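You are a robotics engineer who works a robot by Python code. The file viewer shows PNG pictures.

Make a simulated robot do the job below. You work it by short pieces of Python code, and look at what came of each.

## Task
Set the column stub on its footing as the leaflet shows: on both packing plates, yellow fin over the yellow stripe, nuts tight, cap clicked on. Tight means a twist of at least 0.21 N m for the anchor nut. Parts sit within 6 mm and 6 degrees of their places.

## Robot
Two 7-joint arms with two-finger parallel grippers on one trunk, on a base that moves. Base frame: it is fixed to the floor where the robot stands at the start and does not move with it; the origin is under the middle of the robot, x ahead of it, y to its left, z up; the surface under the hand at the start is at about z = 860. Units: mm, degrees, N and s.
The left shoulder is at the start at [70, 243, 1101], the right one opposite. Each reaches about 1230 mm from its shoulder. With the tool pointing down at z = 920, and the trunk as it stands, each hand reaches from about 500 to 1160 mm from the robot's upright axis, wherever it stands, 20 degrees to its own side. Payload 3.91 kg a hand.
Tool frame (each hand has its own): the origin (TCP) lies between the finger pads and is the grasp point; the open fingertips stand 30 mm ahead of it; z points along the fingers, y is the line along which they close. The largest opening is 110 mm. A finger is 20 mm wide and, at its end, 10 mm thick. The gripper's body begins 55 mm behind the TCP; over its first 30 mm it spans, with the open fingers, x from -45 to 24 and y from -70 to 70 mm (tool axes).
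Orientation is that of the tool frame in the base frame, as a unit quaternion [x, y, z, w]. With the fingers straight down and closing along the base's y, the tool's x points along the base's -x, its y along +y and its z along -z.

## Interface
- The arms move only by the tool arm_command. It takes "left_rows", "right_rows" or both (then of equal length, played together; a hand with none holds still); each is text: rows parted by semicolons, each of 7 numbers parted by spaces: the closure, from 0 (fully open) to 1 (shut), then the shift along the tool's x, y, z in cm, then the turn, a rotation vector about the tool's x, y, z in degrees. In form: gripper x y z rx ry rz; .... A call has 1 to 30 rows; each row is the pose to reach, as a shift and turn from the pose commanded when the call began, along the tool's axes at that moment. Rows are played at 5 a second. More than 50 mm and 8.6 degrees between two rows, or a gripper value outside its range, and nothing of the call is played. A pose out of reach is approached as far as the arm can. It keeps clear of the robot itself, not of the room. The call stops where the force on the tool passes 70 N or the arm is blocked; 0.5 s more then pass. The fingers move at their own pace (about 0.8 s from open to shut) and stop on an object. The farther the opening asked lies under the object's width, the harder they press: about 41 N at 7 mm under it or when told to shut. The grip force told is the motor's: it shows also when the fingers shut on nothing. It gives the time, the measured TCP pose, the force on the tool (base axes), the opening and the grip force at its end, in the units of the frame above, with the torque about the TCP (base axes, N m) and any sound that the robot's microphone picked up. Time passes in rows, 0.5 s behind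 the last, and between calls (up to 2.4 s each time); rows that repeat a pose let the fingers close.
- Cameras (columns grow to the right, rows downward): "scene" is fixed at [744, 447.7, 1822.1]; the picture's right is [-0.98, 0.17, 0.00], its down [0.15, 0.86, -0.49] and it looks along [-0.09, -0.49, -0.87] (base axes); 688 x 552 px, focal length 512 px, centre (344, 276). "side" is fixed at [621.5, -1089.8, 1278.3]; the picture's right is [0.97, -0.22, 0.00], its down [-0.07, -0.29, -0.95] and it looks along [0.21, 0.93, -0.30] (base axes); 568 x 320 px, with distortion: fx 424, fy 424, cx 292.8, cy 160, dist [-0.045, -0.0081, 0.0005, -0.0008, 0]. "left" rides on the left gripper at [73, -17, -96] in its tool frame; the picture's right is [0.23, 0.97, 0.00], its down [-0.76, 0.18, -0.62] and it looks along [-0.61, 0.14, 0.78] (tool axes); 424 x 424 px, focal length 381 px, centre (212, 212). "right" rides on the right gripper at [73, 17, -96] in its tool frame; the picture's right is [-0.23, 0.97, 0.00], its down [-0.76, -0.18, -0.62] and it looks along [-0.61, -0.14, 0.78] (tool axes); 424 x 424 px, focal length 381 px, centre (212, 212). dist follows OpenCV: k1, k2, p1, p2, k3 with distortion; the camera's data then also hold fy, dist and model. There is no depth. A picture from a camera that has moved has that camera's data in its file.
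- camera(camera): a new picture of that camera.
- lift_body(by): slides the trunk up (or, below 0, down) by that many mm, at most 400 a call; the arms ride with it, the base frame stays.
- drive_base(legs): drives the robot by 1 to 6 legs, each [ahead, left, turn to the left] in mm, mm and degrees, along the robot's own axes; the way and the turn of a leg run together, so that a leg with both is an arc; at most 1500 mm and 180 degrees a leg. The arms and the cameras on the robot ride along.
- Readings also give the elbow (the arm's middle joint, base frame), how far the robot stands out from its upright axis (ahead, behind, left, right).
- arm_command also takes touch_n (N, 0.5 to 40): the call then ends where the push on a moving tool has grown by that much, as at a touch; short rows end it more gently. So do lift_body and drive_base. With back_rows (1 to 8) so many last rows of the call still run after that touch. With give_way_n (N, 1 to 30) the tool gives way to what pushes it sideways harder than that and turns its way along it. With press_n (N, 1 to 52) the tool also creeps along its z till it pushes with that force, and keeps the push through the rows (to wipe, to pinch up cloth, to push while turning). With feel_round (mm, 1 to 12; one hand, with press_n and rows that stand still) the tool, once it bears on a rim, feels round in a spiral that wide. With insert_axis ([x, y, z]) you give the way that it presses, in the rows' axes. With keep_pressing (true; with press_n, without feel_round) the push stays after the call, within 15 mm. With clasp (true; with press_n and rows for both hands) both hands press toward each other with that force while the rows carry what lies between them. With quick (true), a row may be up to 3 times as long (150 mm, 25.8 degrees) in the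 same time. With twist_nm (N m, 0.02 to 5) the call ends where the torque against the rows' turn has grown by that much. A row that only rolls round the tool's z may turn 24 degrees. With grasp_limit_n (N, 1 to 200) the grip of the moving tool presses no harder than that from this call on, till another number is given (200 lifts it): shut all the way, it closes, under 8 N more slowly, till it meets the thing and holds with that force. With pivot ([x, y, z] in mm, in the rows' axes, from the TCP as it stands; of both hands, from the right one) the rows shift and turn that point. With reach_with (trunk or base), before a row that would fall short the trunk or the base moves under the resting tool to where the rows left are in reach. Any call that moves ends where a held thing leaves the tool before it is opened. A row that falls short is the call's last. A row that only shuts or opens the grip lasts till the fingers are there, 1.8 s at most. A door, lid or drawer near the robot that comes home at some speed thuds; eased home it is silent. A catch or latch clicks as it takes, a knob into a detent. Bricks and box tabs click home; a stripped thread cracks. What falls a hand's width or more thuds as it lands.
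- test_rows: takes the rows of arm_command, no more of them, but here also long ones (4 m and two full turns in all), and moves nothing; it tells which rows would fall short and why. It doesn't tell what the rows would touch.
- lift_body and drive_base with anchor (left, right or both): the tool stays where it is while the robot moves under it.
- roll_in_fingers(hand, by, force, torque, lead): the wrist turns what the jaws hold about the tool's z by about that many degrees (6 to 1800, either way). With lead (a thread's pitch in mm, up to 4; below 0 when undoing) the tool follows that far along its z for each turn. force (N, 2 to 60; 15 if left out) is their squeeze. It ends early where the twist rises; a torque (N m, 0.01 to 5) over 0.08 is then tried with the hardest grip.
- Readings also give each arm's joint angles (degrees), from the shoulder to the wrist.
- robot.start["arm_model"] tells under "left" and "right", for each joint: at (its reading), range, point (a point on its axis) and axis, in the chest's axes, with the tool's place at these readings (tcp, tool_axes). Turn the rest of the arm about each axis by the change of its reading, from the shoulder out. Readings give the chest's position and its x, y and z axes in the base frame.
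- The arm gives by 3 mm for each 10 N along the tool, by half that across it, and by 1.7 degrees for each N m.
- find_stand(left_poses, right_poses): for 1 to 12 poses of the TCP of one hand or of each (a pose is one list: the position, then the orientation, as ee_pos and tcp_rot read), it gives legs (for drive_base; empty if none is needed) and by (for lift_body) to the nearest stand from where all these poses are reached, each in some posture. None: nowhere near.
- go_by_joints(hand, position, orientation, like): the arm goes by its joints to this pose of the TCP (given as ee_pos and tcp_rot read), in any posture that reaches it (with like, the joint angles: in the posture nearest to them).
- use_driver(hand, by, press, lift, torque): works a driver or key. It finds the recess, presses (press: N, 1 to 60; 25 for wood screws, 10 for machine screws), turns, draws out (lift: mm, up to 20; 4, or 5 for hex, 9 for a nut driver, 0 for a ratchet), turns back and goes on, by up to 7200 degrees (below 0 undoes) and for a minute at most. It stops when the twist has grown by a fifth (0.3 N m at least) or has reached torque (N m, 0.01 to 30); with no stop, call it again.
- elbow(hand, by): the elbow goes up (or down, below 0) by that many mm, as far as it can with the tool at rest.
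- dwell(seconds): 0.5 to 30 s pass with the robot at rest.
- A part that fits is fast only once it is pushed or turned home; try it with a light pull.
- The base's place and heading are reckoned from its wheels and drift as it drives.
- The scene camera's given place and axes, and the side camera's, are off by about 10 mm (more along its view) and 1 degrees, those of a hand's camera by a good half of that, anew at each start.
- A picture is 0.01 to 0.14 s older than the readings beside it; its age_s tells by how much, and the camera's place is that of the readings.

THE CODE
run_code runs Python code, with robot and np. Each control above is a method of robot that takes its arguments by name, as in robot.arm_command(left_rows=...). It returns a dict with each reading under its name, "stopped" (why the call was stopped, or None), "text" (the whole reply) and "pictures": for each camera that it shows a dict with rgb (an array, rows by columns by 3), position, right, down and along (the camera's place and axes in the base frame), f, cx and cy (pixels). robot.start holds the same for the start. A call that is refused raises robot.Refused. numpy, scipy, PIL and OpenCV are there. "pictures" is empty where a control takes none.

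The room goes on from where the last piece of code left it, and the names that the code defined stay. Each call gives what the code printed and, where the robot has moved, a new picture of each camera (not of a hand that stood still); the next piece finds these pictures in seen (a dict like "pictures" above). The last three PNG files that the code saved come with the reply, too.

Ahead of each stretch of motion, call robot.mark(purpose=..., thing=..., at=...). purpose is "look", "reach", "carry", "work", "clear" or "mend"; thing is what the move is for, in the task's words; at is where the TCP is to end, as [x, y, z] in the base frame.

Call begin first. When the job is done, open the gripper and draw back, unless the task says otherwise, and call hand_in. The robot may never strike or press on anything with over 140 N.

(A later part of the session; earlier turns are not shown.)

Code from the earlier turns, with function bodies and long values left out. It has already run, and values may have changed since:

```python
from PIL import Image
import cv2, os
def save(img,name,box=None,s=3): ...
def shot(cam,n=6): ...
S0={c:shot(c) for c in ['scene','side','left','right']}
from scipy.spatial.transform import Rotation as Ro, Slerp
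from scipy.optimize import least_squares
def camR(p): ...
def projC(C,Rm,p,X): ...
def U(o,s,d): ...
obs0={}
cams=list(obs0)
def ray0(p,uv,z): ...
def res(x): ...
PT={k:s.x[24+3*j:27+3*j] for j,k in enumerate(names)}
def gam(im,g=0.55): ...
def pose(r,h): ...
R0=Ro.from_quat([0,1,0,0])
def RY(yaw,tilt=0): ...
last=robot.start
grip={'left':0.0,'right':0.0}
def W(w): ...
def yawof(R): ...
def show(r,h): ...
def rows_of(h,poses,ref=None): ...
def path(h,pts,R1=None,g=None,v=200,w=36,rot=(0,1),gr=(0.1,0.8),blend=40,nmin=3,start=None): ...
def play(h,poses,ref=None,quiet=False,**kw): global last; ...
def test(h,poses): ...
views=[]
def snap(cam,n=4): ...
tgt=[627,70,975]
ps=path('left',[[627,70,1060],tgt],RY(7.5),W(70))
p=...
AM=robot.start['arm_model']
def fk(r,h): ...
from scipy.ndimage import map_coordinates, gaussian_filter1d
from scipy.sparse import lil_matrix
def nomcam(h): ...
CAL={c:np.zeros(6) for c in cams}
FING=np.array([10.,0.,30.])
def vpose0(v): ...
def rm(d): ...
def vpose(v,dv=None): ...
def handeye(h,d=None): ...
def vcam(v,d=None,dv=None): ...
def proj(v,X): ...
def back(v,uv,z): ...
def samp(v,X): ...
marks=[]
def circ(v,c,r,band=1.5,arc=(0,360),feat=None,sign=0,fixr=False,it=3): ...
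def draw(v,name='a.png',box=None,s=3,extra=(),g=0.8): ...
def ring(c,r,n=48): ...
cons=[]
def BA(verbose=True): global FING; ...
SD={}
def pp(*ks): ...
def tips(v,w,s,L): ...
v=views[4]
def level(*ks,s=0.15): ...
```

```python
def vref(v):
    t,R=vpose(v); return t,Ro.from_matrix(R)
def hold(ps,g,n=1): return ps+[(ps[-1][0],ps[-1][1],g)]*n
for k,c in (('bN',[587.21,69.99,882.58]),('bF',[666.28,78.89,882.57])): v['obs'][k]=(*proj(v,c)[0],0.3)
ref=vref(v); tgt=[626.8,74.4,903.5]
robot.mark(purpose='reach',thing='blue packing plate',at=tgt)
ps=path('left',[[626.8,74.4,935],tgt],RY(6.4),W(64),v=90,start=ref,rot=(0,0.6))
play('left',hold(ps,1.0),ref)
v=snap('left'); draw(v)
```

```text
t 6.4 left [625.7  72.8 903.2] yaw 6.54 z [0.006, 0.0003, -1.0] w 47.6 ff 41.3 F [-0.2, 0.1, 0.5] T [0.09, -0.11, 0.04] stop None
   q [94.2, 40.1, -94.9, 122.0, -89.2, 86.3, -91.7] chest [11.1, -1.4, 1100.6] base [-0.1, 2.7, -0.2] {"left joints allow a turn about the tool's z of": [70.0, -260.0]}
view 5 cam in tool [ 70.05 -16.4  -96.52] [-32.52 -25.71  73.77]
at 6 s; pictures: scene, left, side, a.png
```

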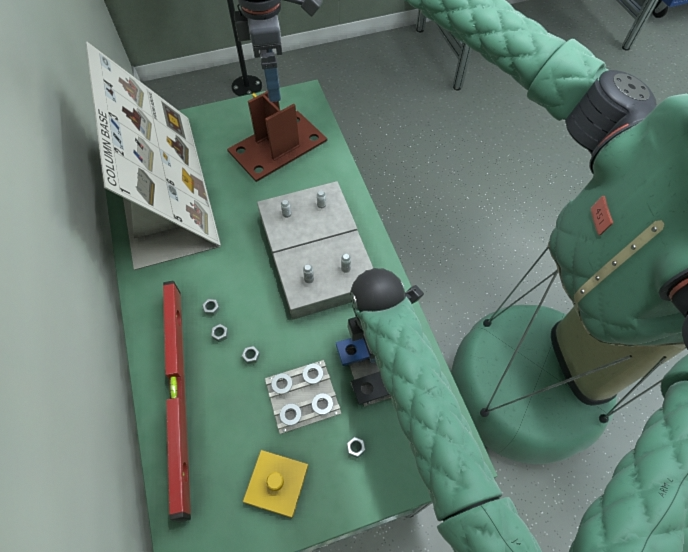

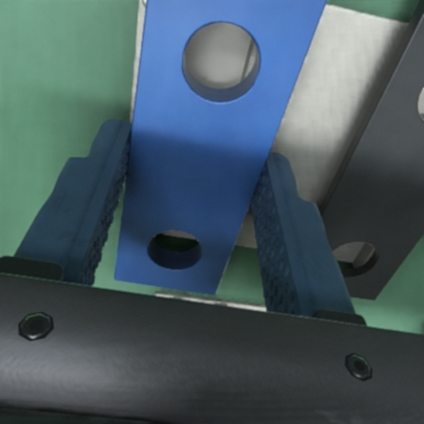

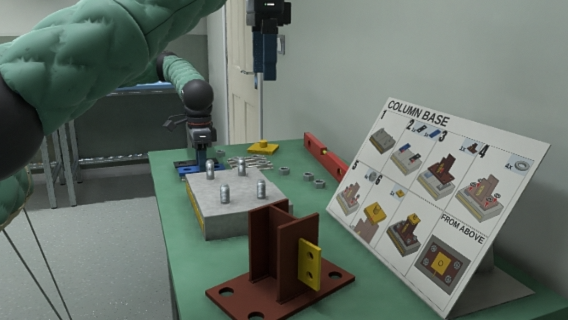

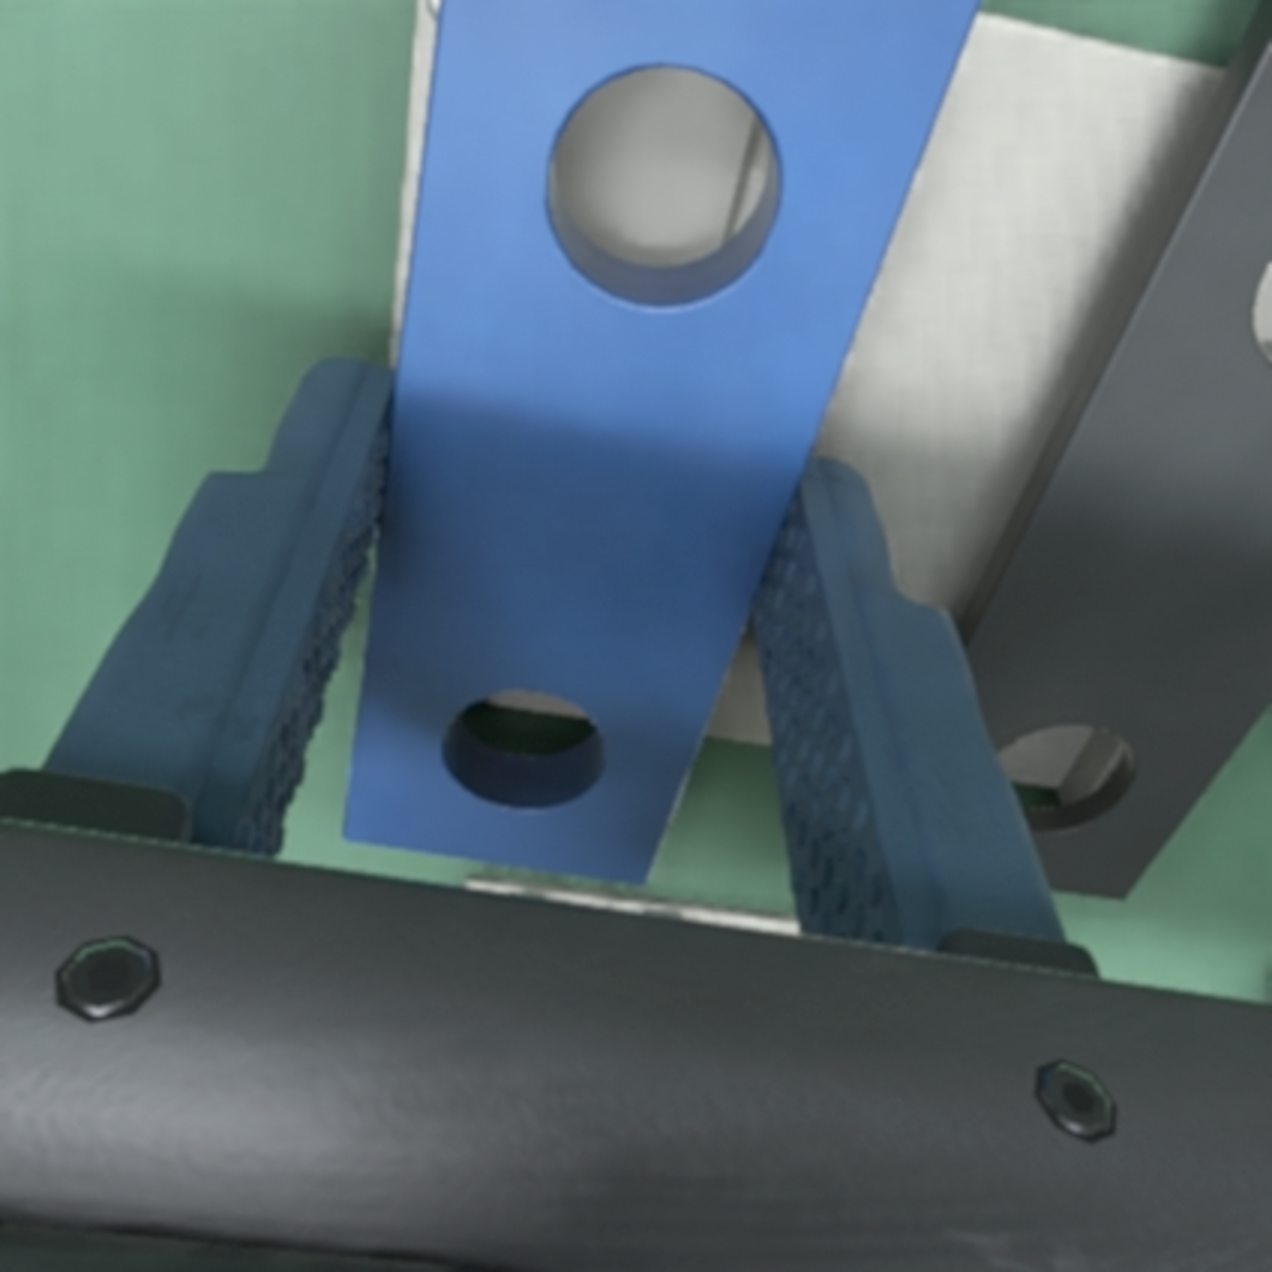

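```python
def intool(v,X):
    t,R=vpose(v); return (np.array(X)-t)@R
marks.clear()
for k in ['bN','bF']:
    c,rr,e,n=circ(v,PT[k],11.5,band=2.5,feat=[-1,0,1],sign=1); print(k,c,rr,e,n,intool(v,c)); v['obs'][k]=(*proj(v,c)[0],1.0)
v['obs']['kcFL']=(1127/3,899/3)
BA(); pp('bN','bF','kN','kF','sNL','sFL','sNR','sFR','fNL','fFL','fNR','fFR')
def hd(a,b):
    d=np.array(b)-a; return np.degrees(np.arctan2(d[1],d[0])),np.linalg.norm(d[:2])
for a,b in [('sNL','sFL'),('sNR','sFR'),('sNR','sNL'),('sFR','sFL'),('fNL','fFL'),('fNR','fNL'),('fFR','fFL'),('bN','bF')]: print(a,b,hd(PT[a],PT[b]))
m=(PT['sNL']+PT['sFL'])/2
tgt=[m[0],m[1],999]
robot.mark(purpose='carry',thing='blue packing plate',at=tgt)
ref=vref(v)
ps=path('left',[[ref[0][0],ref[0][1],1012],[m[0],m[1],1012],tgt],RY(8.3),v=170,start=ref,blend=55)
play('left',ps,ref)
v=snap('left'); draw(v)
```

```text
bN [588.04  69.02 882.58] 11.56929608865907 0.038491428595138544 90 [39.27  0.2  20.69]
bF [667.31  77.91 882.57] 11.584886163956826 0.10533382443284633 90 [-40.48  -0.04  21.14]
cost 27.3 dof 152 fing [ 9.39  0.46 29.96] bad []
scene [ 3.4  -4.12  1.05 -0.33  0.09 -0.25] [4.1  3.05 3.37 0.2  0.23 0.12]
side [ 2.23 -4.04  2.89 -0.8  -0.72  0.13] [2.62 3.86 3.43 0.16 0.17 0.13]
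left [ 0.98  6.06  0.23 -0.1   0.16 -0.09] [0.62 0.45 0.98 0.14 0.16 0.11]
right [-3.39  5.14  7.79 -0.39  0.21 -0.04] [0.66 0.79 0.88 0.25 0.23 0.17]
bN [587.39  69.41 883.55] +- [0.67 0.47 1.37]
bF [666.07  78.19 883.54] +- [0.9  0.53 1.36]
kN [572.75 145.26 876.92] +- [0.72 0.69 1.28]
kF [650.59 156.71 876.92] +- [1.   0.81 1.28]
sNL [646.93 -90.46 957.33] +- [1.15 1.42 1.48]
sFL [725.49 -79.11 957.3 ] +- [1.2  1.38 1.48]
sNR [ 671.41 -259.38  957.31] +- [1.24 1.64 1.48]
sFR [ 749.92 -247.72  957.31] +- [1.09 1.09 1.48]
fNL [585.39 -45.37 907.82] +- [1.14 1.37 1.65]
fFL [771.59 -17.81 907.79] +- [1.29 1.33 1.65]
fNR [ 625.99 -320.31  915.08] +- [1.35 1.77 1.62]
fFR [ 811.08 -292.24  915.08] +- [1.34 1.31 1.62]
sNL sFL (np.float64(8.224654634904178), np.float64(79.3799023947613))
sNR sFR (np.float64(8.443793697457366), np.float64(79.37052939651555))
sNR sNL (np.float64(98.24721258912444), np.float64(170.67938630902444))
sFR sFL (np.float64(98.24390550512906), np.float64(170.3758151198226))
fNL fFL (np.float64(8.41719888253989), np.float64(188.23033523037955))
fNR fNL (np.float64(98.40049432421313), np.float64(277.9290424733773))
fFR fFL (np.float64(98.18892914730868), np.float64(277.2517898139761))
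bN bF (np.float64(6.361827664320711), np.float64(79.16121338119655))
t 7.8 left [ 636.4   50.2 1003. ] yaw 7.00 z [0.004, 0.0002, -1.0] w 0.0 ff 31.4 F [-0.4, -0.8, -0.1] T [-0.03, 0.01, 0.03] stop stopped in row 5 (left hand): the held thing left the tool; the commanded pose is now the measured one
   q [100.3, 37.4, -90.3, 118.9, -80.7, 91.0, -91.3] chest [11.5, -3.4, 1102.1] base [-0.1, 2.7, -0.2] {"left joints allow a turn about the tool's z of": [80.0, -270.0], 'stopped in row 5 (left hand)': 'the held thing left the tool; the commanded pose is now the measured one'}
view 6 cam in tool [ 70.82 -16.27 -97.08] [-32.39 -25.81  73.65]
at 8 s; pictures: scene, left, side, a.png
```

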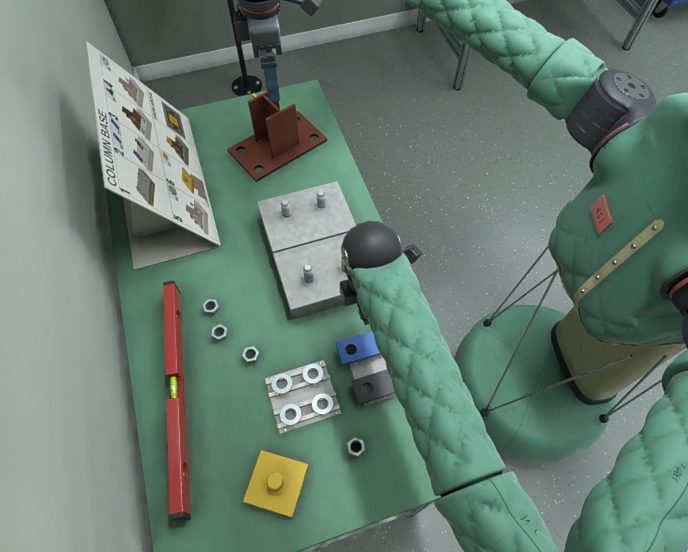

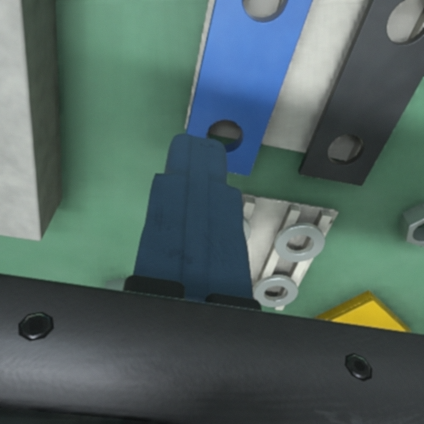

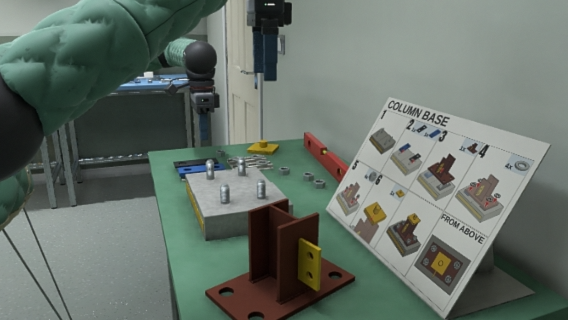

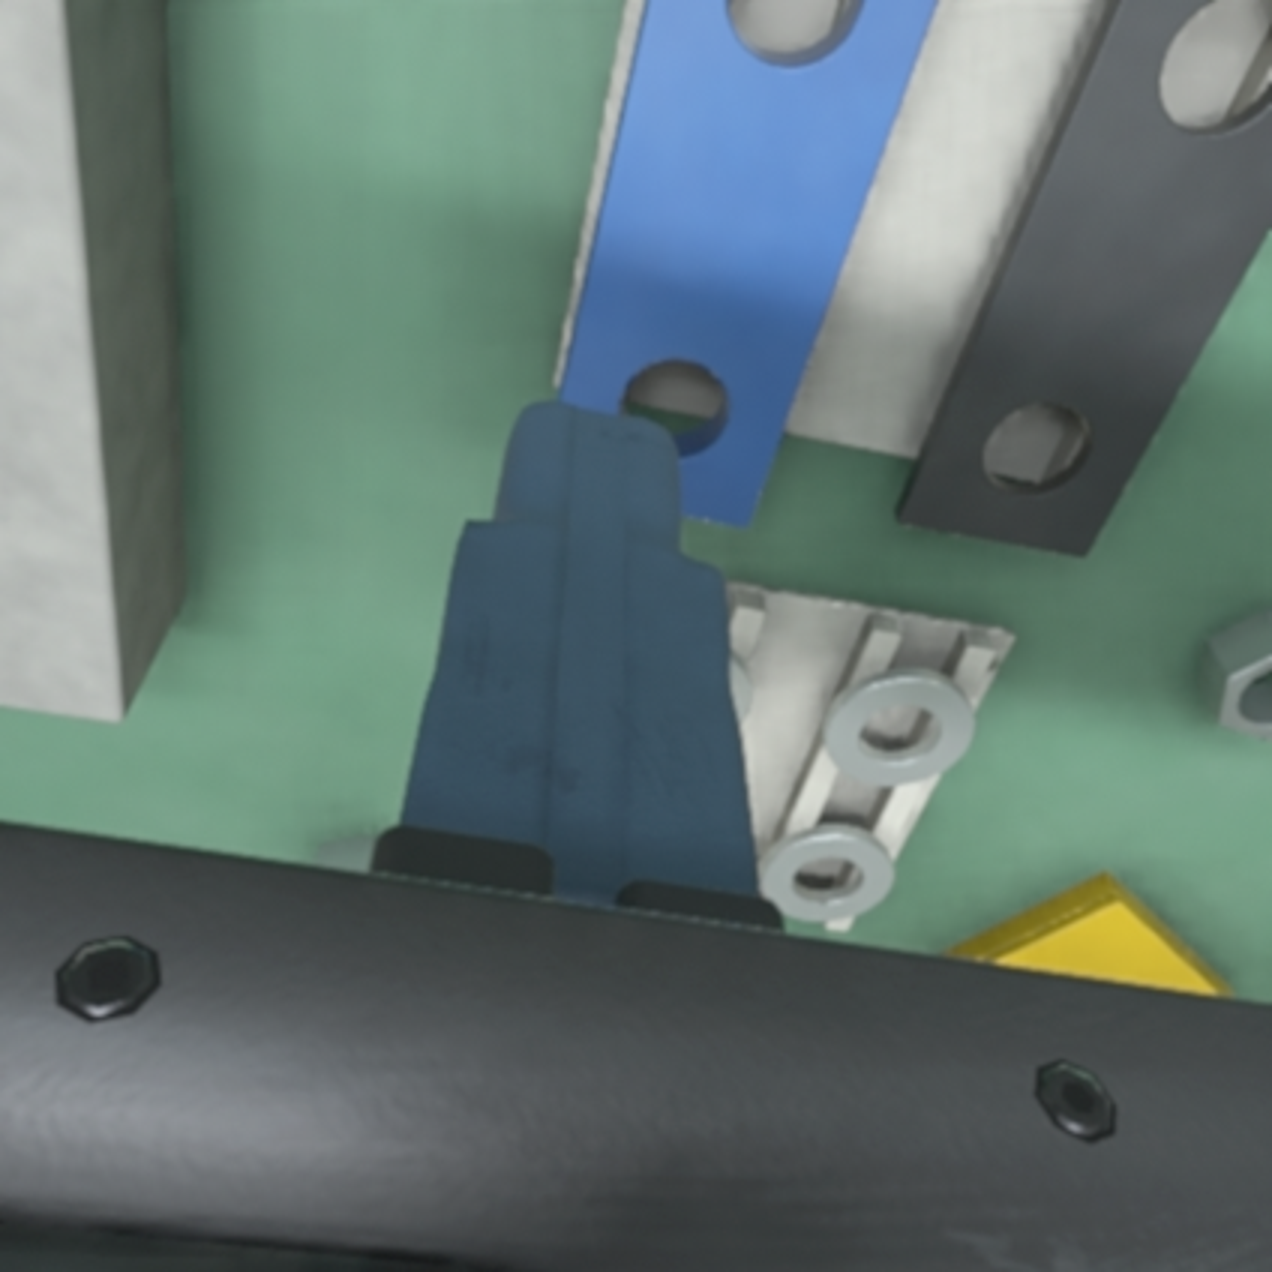

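```python
print(last['text'])
v=views[6]; marks.clear()
v['obs']=U((0,0),3,dict(fFL=(124,722),kcFL=(1088,557),kcFR=(905,523),c2=(1113,897),wNL=(899,733),wFL=(827,878),kF=(1036,450)))
BA()
for k in ['bN','bF']:
    c,rr,e,n=circ(v,PT[k],11.5,band=2.5,feat=[-1,0,1],sign=1,arc=(0,280) if k=='bF' else (-90,90)); print(k,c,rr,e,n,PT[k])
print(back(v,(749/3,527/3),PT['bF'][2]),PT['bcFL'],hd(PT['bcFR'],PT['bcFL']))
v5=views[5]; t,R=vpose(v5)
ex=[t+np.array([[a*9.4,b*24.2,z] for z in np.arange(0,30.1,1)])@R.T for a in (1,-1) for b in (1,-1)]
ex+=[ring(back(v5,v5['obs'][k][:2],882.6)[0]-[0,0,12],11.5) for k in ['bN','bF']]
draw(v5,'a.png',(80,10,320,290),5,ex,g=0.6)
sc=shot('scene'); sd=shot('side')
save(np.hstack([S0['scene']['rgb'][320:410,325:395],sc['rgb'][320:410,325:395]]),'b.png',None,9)
save(np.vstack([S0['side']['rgb'][145:195,165:245],sd['rgb'][145:195,165:245]]),'c.png',None,12)
```

```text
time_s: 7.8
left_ee_pos: [636.4, 50.2, 1003.0]
left_tcp_rot: [-0.061, 0.998, 0.0, 0.002]
left_force: [-0.4, -0.8, -0.1]
left_wrist_torque: [-0.03, 0.01, 0.03]
left_gripper_width: 0.0
left_finger_force: 31.4
left_joint angles: [100.3, 37.4, -90.3, 118.9, -80.7, 91.0, -91.3]
left_elbow: [513.7, 541.6, 1183.9]
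right_ee_pos: [738.6, -354.0, 1222.7]
right_tcp_rot: [0.0, 1.0, 0.0, -0.001]
right_force: [-0.5, 0.2, -0.1]
right_wrist_torque: [0.01, 0.0, -0.02]
right_gripper_width: 110.0
right_finger_force: 0.1
right_joint angles: [104.3, 54.2, -74.1, 98.3, -77.0, 115.3, -131.8]
right_elbow: [403.6, -658.8, 1195.3]
left joints allow a turn about the tool's z of: [80.0, -270.0]
trunk travel left (down, up): [-547.0, 393.0]
robot x, y, heading: [-0.1, 2.7, -0.2]
stands out: [807.0, 270.0, 615.0, 755.0]
chest position: [11.5, -3.4, 1102.1]
chest axes: [[1.0, 0.0004, -0.0099], [-0.0004, 1.0, 0.0026], [0.0099, -0.0026, 0.9999]]
stopped in row 5 (left hand): the held thing left the tool; the commanded pose is now the measured one
cost 35.8 dof 166 fing [ 9.39  0.45 29.97] bad []
scene [ 4.92 -3.88  3.47 -0.25  0.11 -0.31] [4.16 3.03 3.24 0.2  0.23 0.12]
side [ 1.65 -5.5   4.48 -0.87 -0.65  0.05] [2.59 3.83 3.31 0.15 0.17 0.13]
left [ 1.02  5.65  0.36 -0.22  0.12 -0.18] [0.62 0.43 0.98 0.13 0.16 0.11]
right [-3.35  5.25  7.9  -0.36  0.17 -0.01] [0.65 0.77 0.88 0.24 0.22 0.16]
bN [588.27  67.93 882.82] 11.411869519073356 0.037501961315095755 37 [587.69  69.7  882.82]
bF [667.13  77.36 882.81] 11.345020749376951 0.0768960773665146 63 [666.73  78.65 882.81]
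[[688.35 103.73 882.81]] [688.24 104.99 882.8 ] (np.float64(96.55551662353386), np.float64(47.19885019101328))
at 8 s; pictures: a.png, b.png, c.png
```

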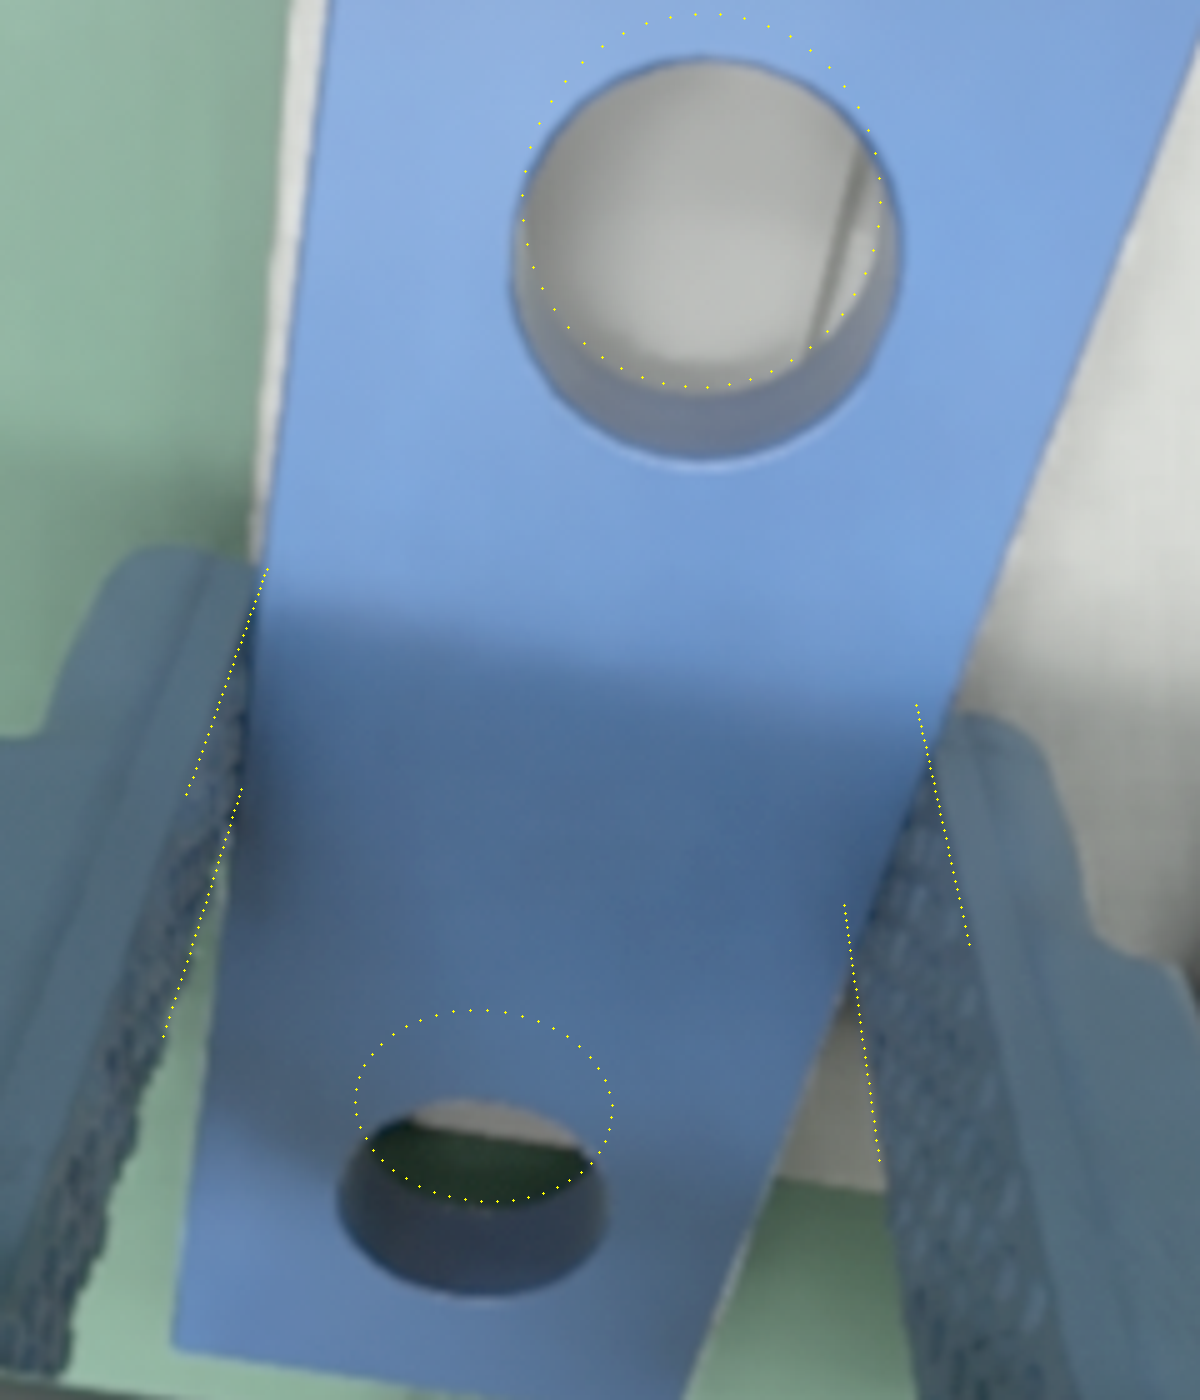

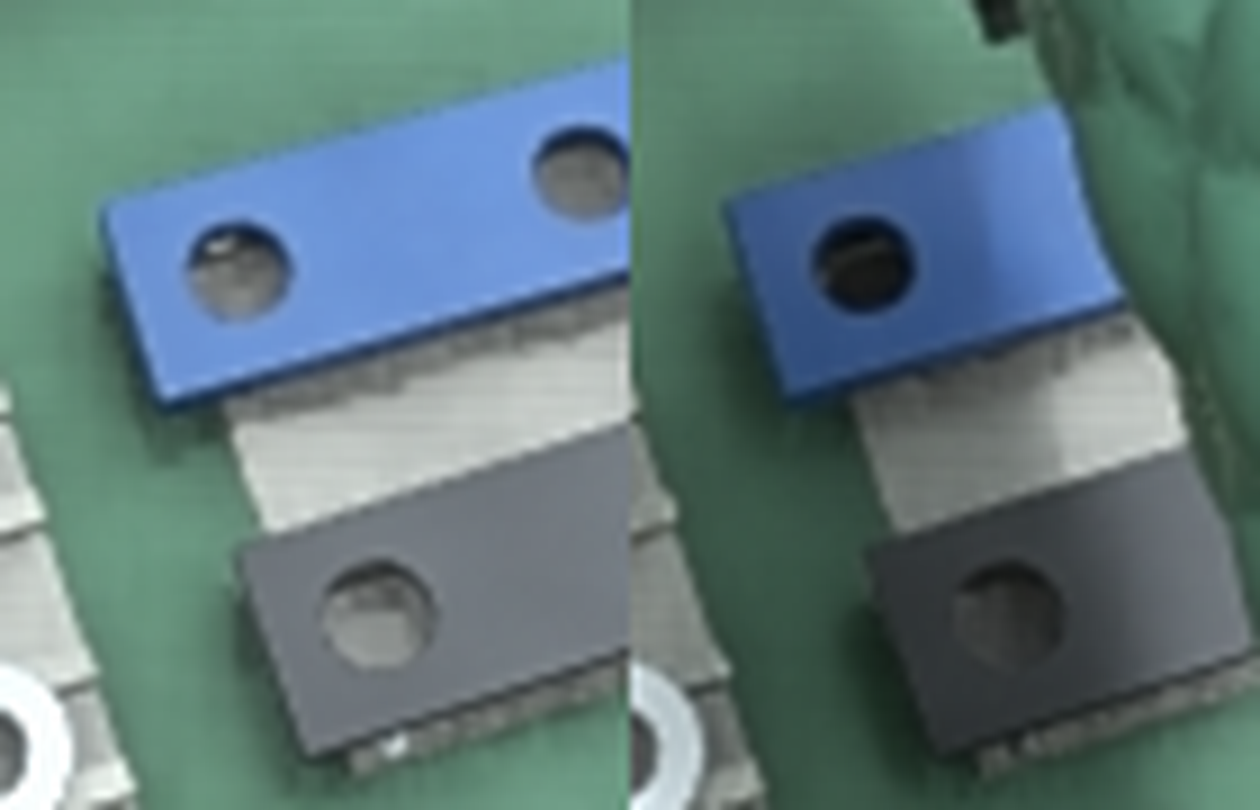

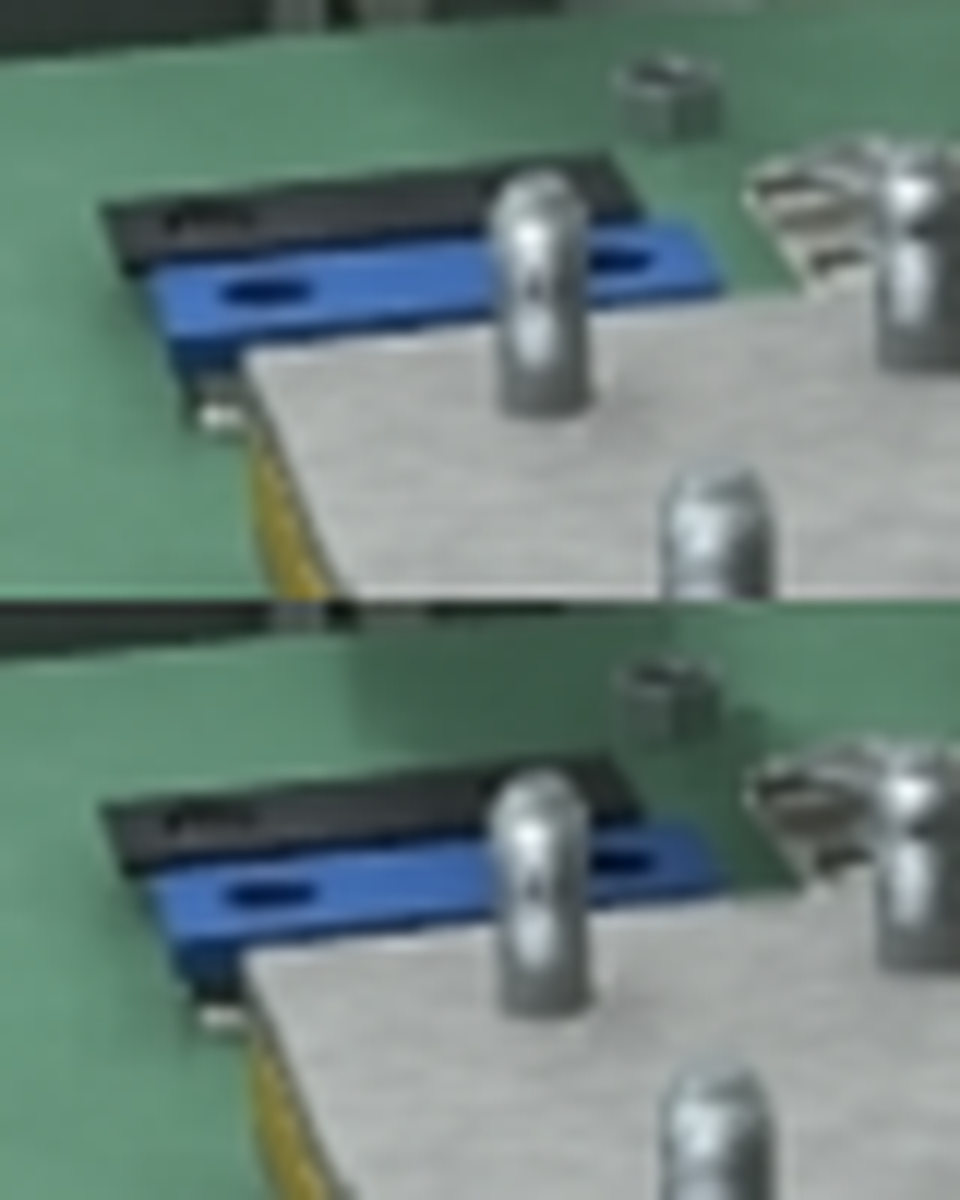

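```python
ref=vref(views[6]); tgt=[627.7,72.6,897.5]
robot.mark(purpose='mend',thing='blue packing plate',at=tgt)
ps=path('left',[[627.7,72.6,950],tgt],RY(6.8),W(64),v=90,start=ref,rot=(0,0.6),gr=(0,0.25))
ps=hold(ps,W(64))
play('left',hold(ps,1.0),ref)
v=snap('left'); draw(v); sd=shot('side')
save(gam(sd['rgb']),'b.png',(160,110,250,195),12)
```

```text
t 10.8 left [627.2  71.1 897. ] yaw 6.65 z [-0.0001, 0.002, -1.0] w 47.7 ff 40.8 F [1.2, 1.1, 0.4] T [0.13, -0.04, 0.01] stop None
   q [93.5, 39.9, -95.0, 121.8, -89.7, 86.2, -91.6] chest [10.0, -1.5, 1102.8] base [-0.1, 2.7, -0.2] {'left_mean force': [-0.33, -0.11, 0.76], 'right_mean force': [-0.2, 0.03, 0.07], "left joints allow a turn about the tool's z of": [80.0, -260.0]}
view 7 cam in tool [ 72.7  -14.68 -96.84] [-32.6  -25.74  73.8 ]
at 11 s; pictures: scene, left, side, a.png, b.png
```

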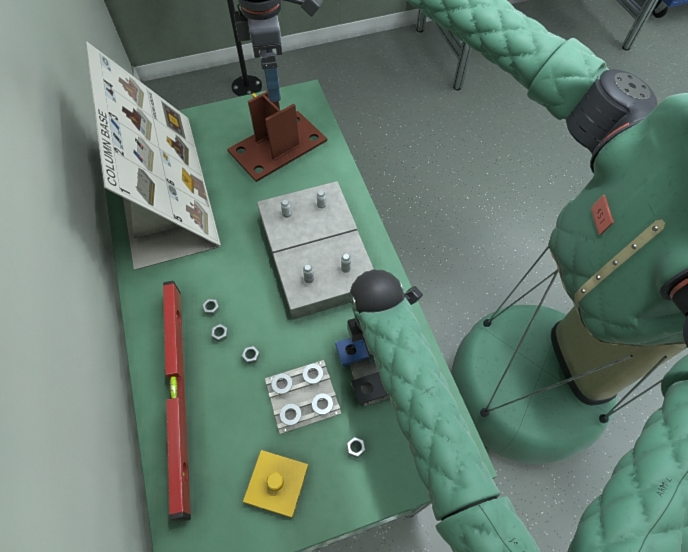

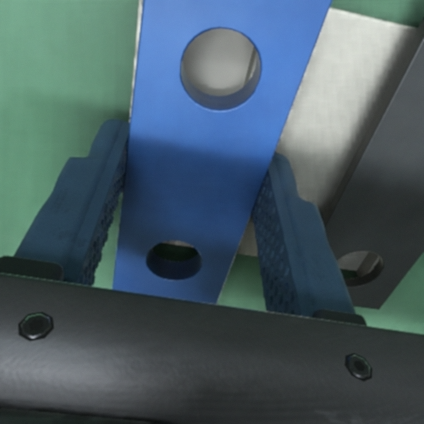

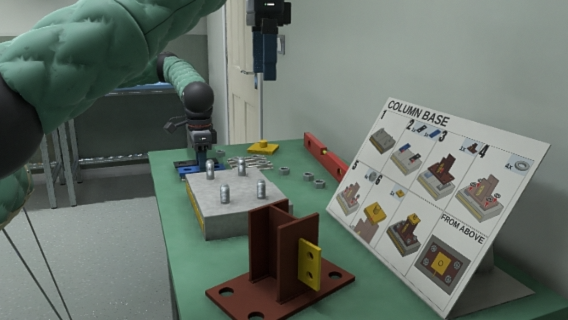

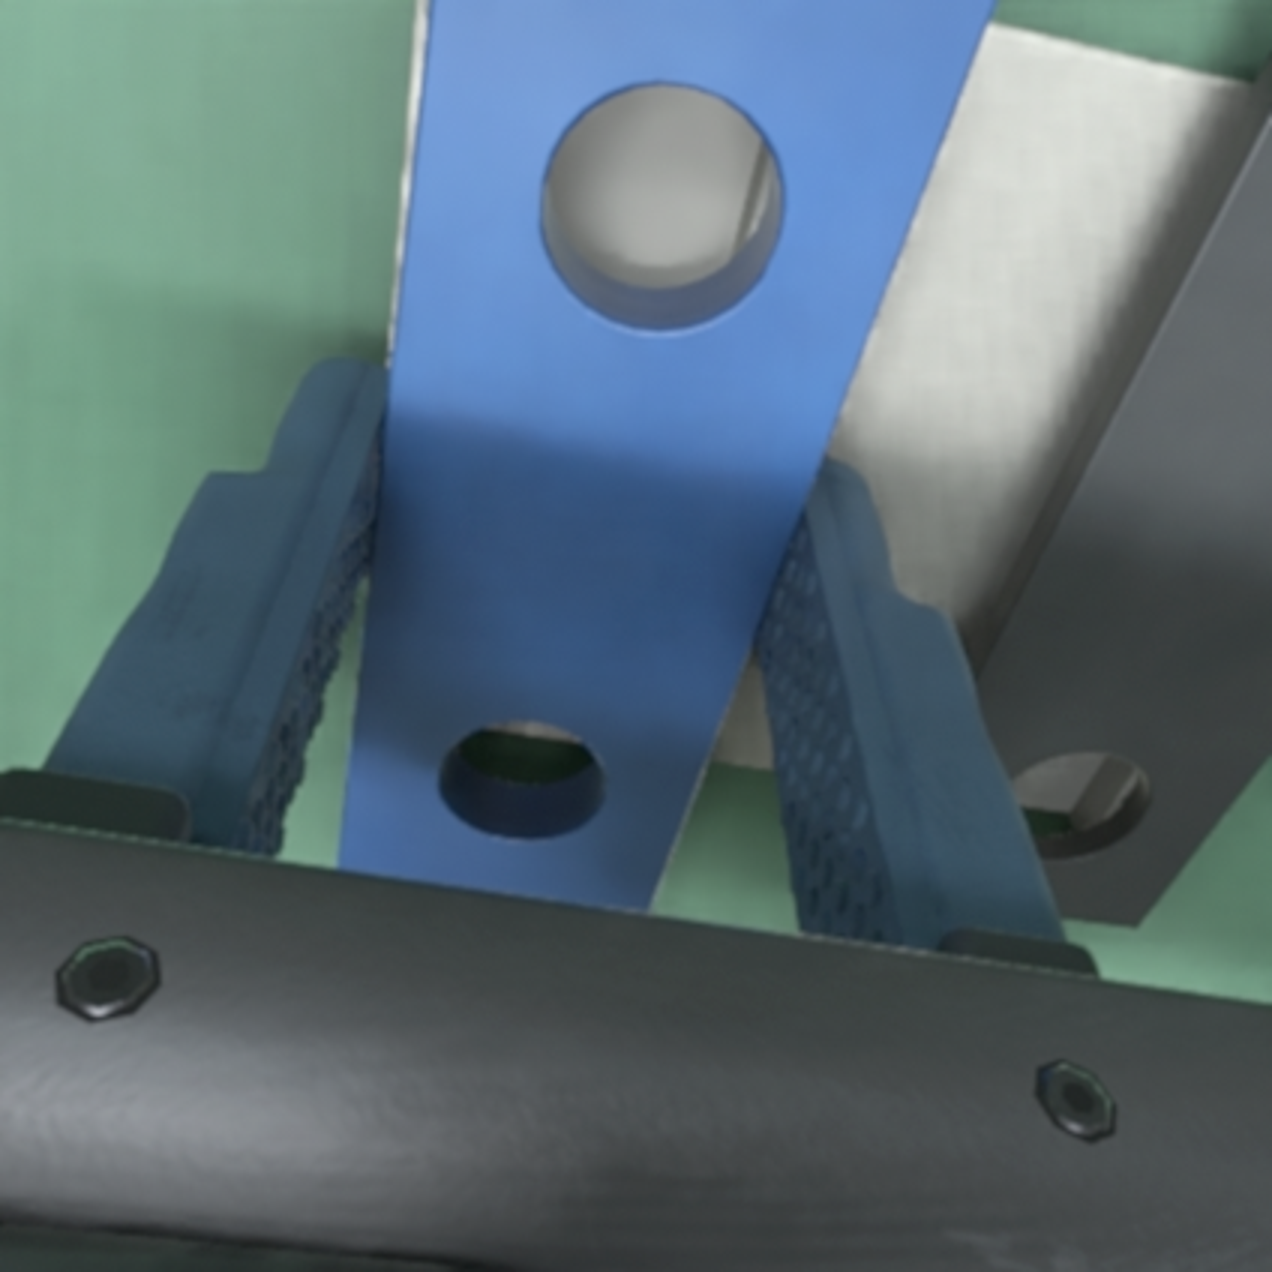

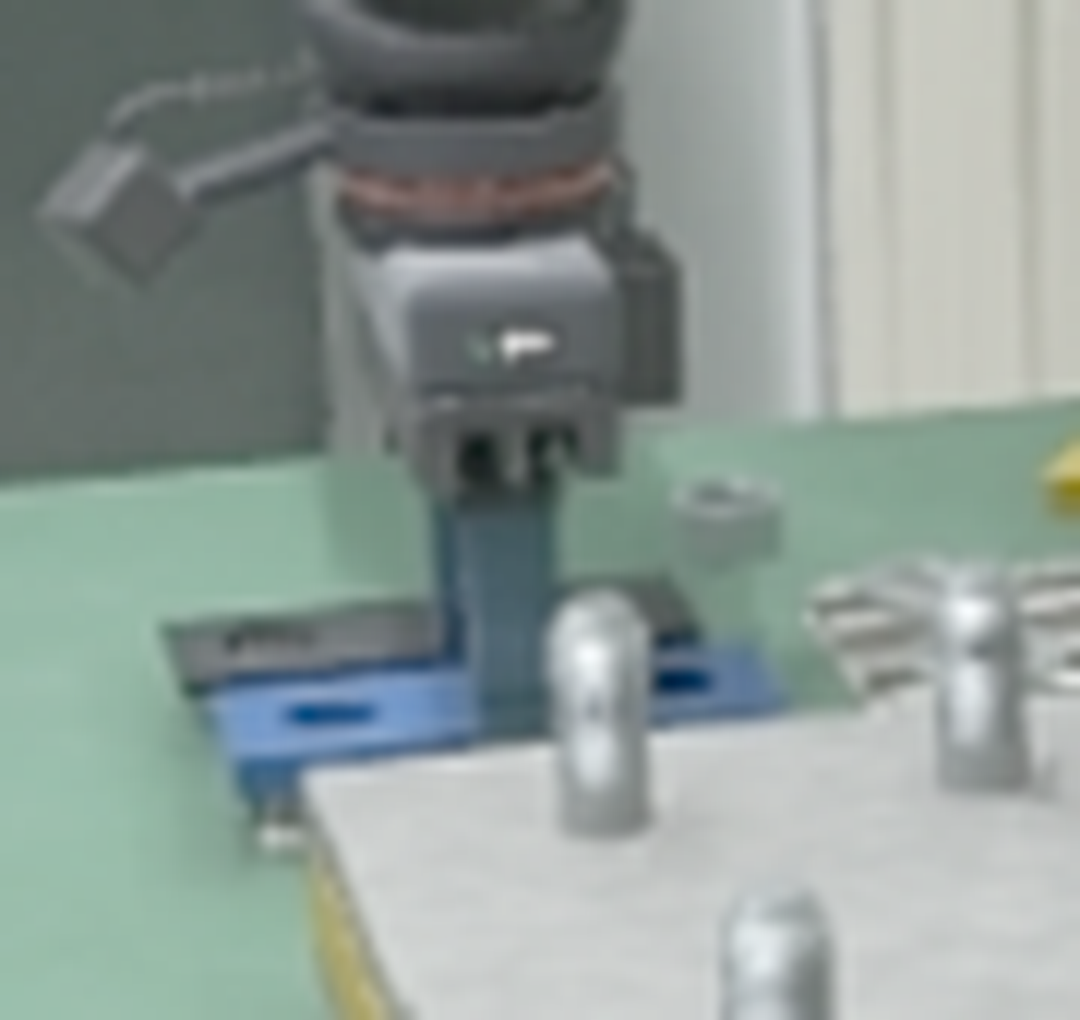

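```python
ref=vref(v); tgt=ref[0]+[0,0,18]
robot.mark(purpose='carry',thing='blue packing plate',at=[686,-85,995])
play('left',path('left',[tgt],v=25,start=ref),ref)
v=snap('left'); draw(v)
```

```text
t 12.3 left [626.9  72.  916.6] yaw 6.54 z [0.0001, -0.002, -1.0] w 47.3 ff 41.2 F [0.0, -0.1, -5.1] T [-0.01, -0.02, 0.0] stop None
   q [94.5, 40.0, -93.9, 121.8, -88.0, 87.1, -91.8] chest [10.5, -1.6, 1102.7] base [-0.1, 2.7, -0.2] {"left joints allow a turn about the tool's z of": [80.0, -260.0]}
view 8 cam in tool [ 72.05 -16.6  -96.06] [-32.56 -25.61  73.76]
at 12 s; pictures: scene, left, side, a.png
```

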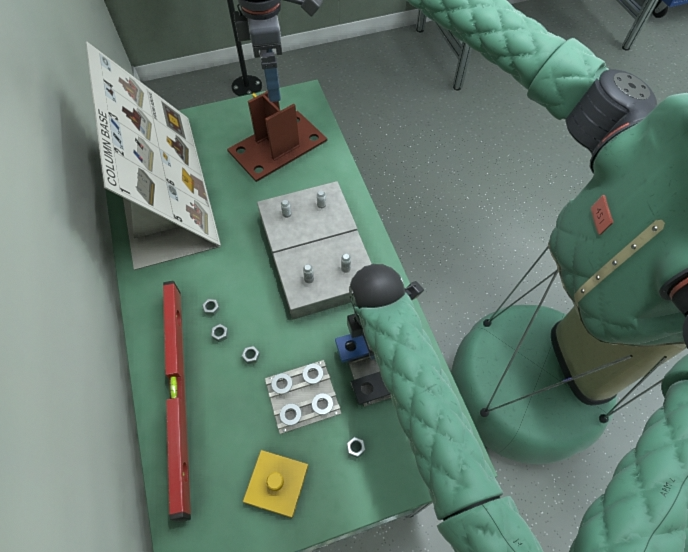

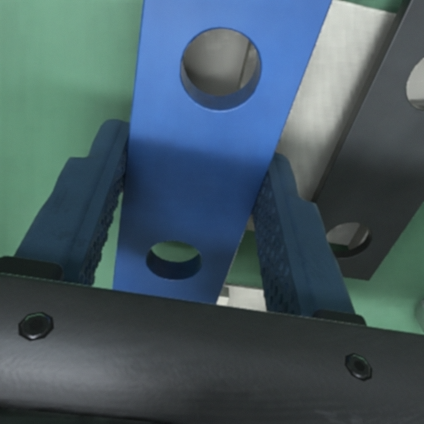

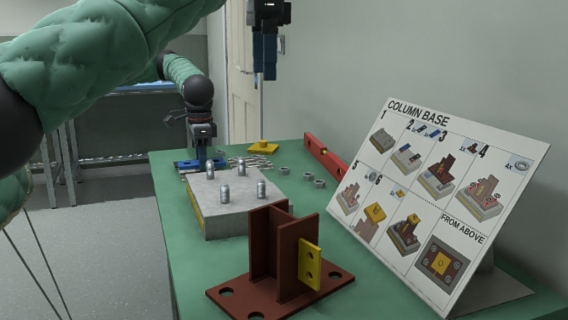

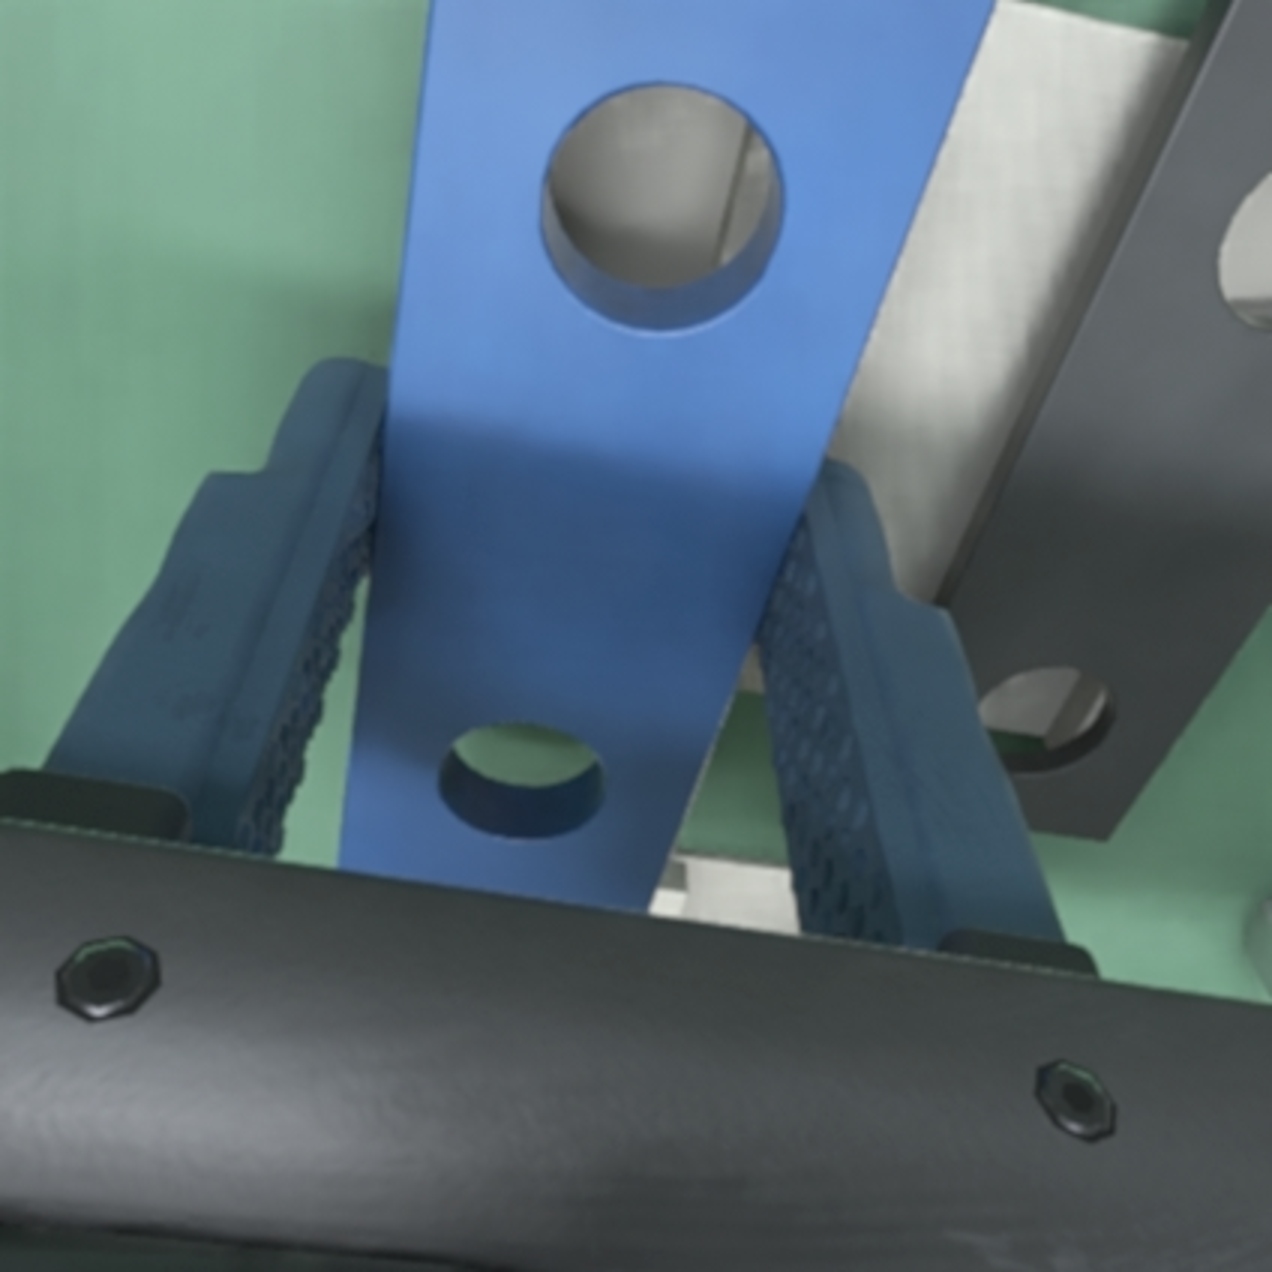

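```python
m=(PT['sNL']+PT['sFL'])/2; tgt=[m[0],m[1],992]
ref=vref(v)
ps=path('left',[[ref[0][0],ref[0][1],1006],[m[0],m[1],1006],tgt],RY(8.3),v=110,start=ref,blend=55)
play('left',ps,ref)
v=snap('left'); draw(v,extra=[ring(PT[k],6.5) for k in ['sNL','sFL']])
```

```text
t 15.8 left [687.3 -84.8 990.2] yaw 8.72 z [0.0018, 0.0021, -1.0] w 47.3 ff 41.0 F [1.1, 0.5, -4.9] T [-0.02, -0.02, -0.02] stop None
   q [99.0, 22.0, -91.0, 105.2, -81.8, 90.0, -88.2] chest [11.8, -2.6, 1101.9] base [-0.1, 2.7, -0.2] {"left joints allow a turn about the tool's z of": [80.0, -290.0]}
view 9 cam in tool [ 70.86 -15.94 -97.18] [-32.33 -25.65  73.91]
at 16 s; pictures: scene, left, side, a.png
```

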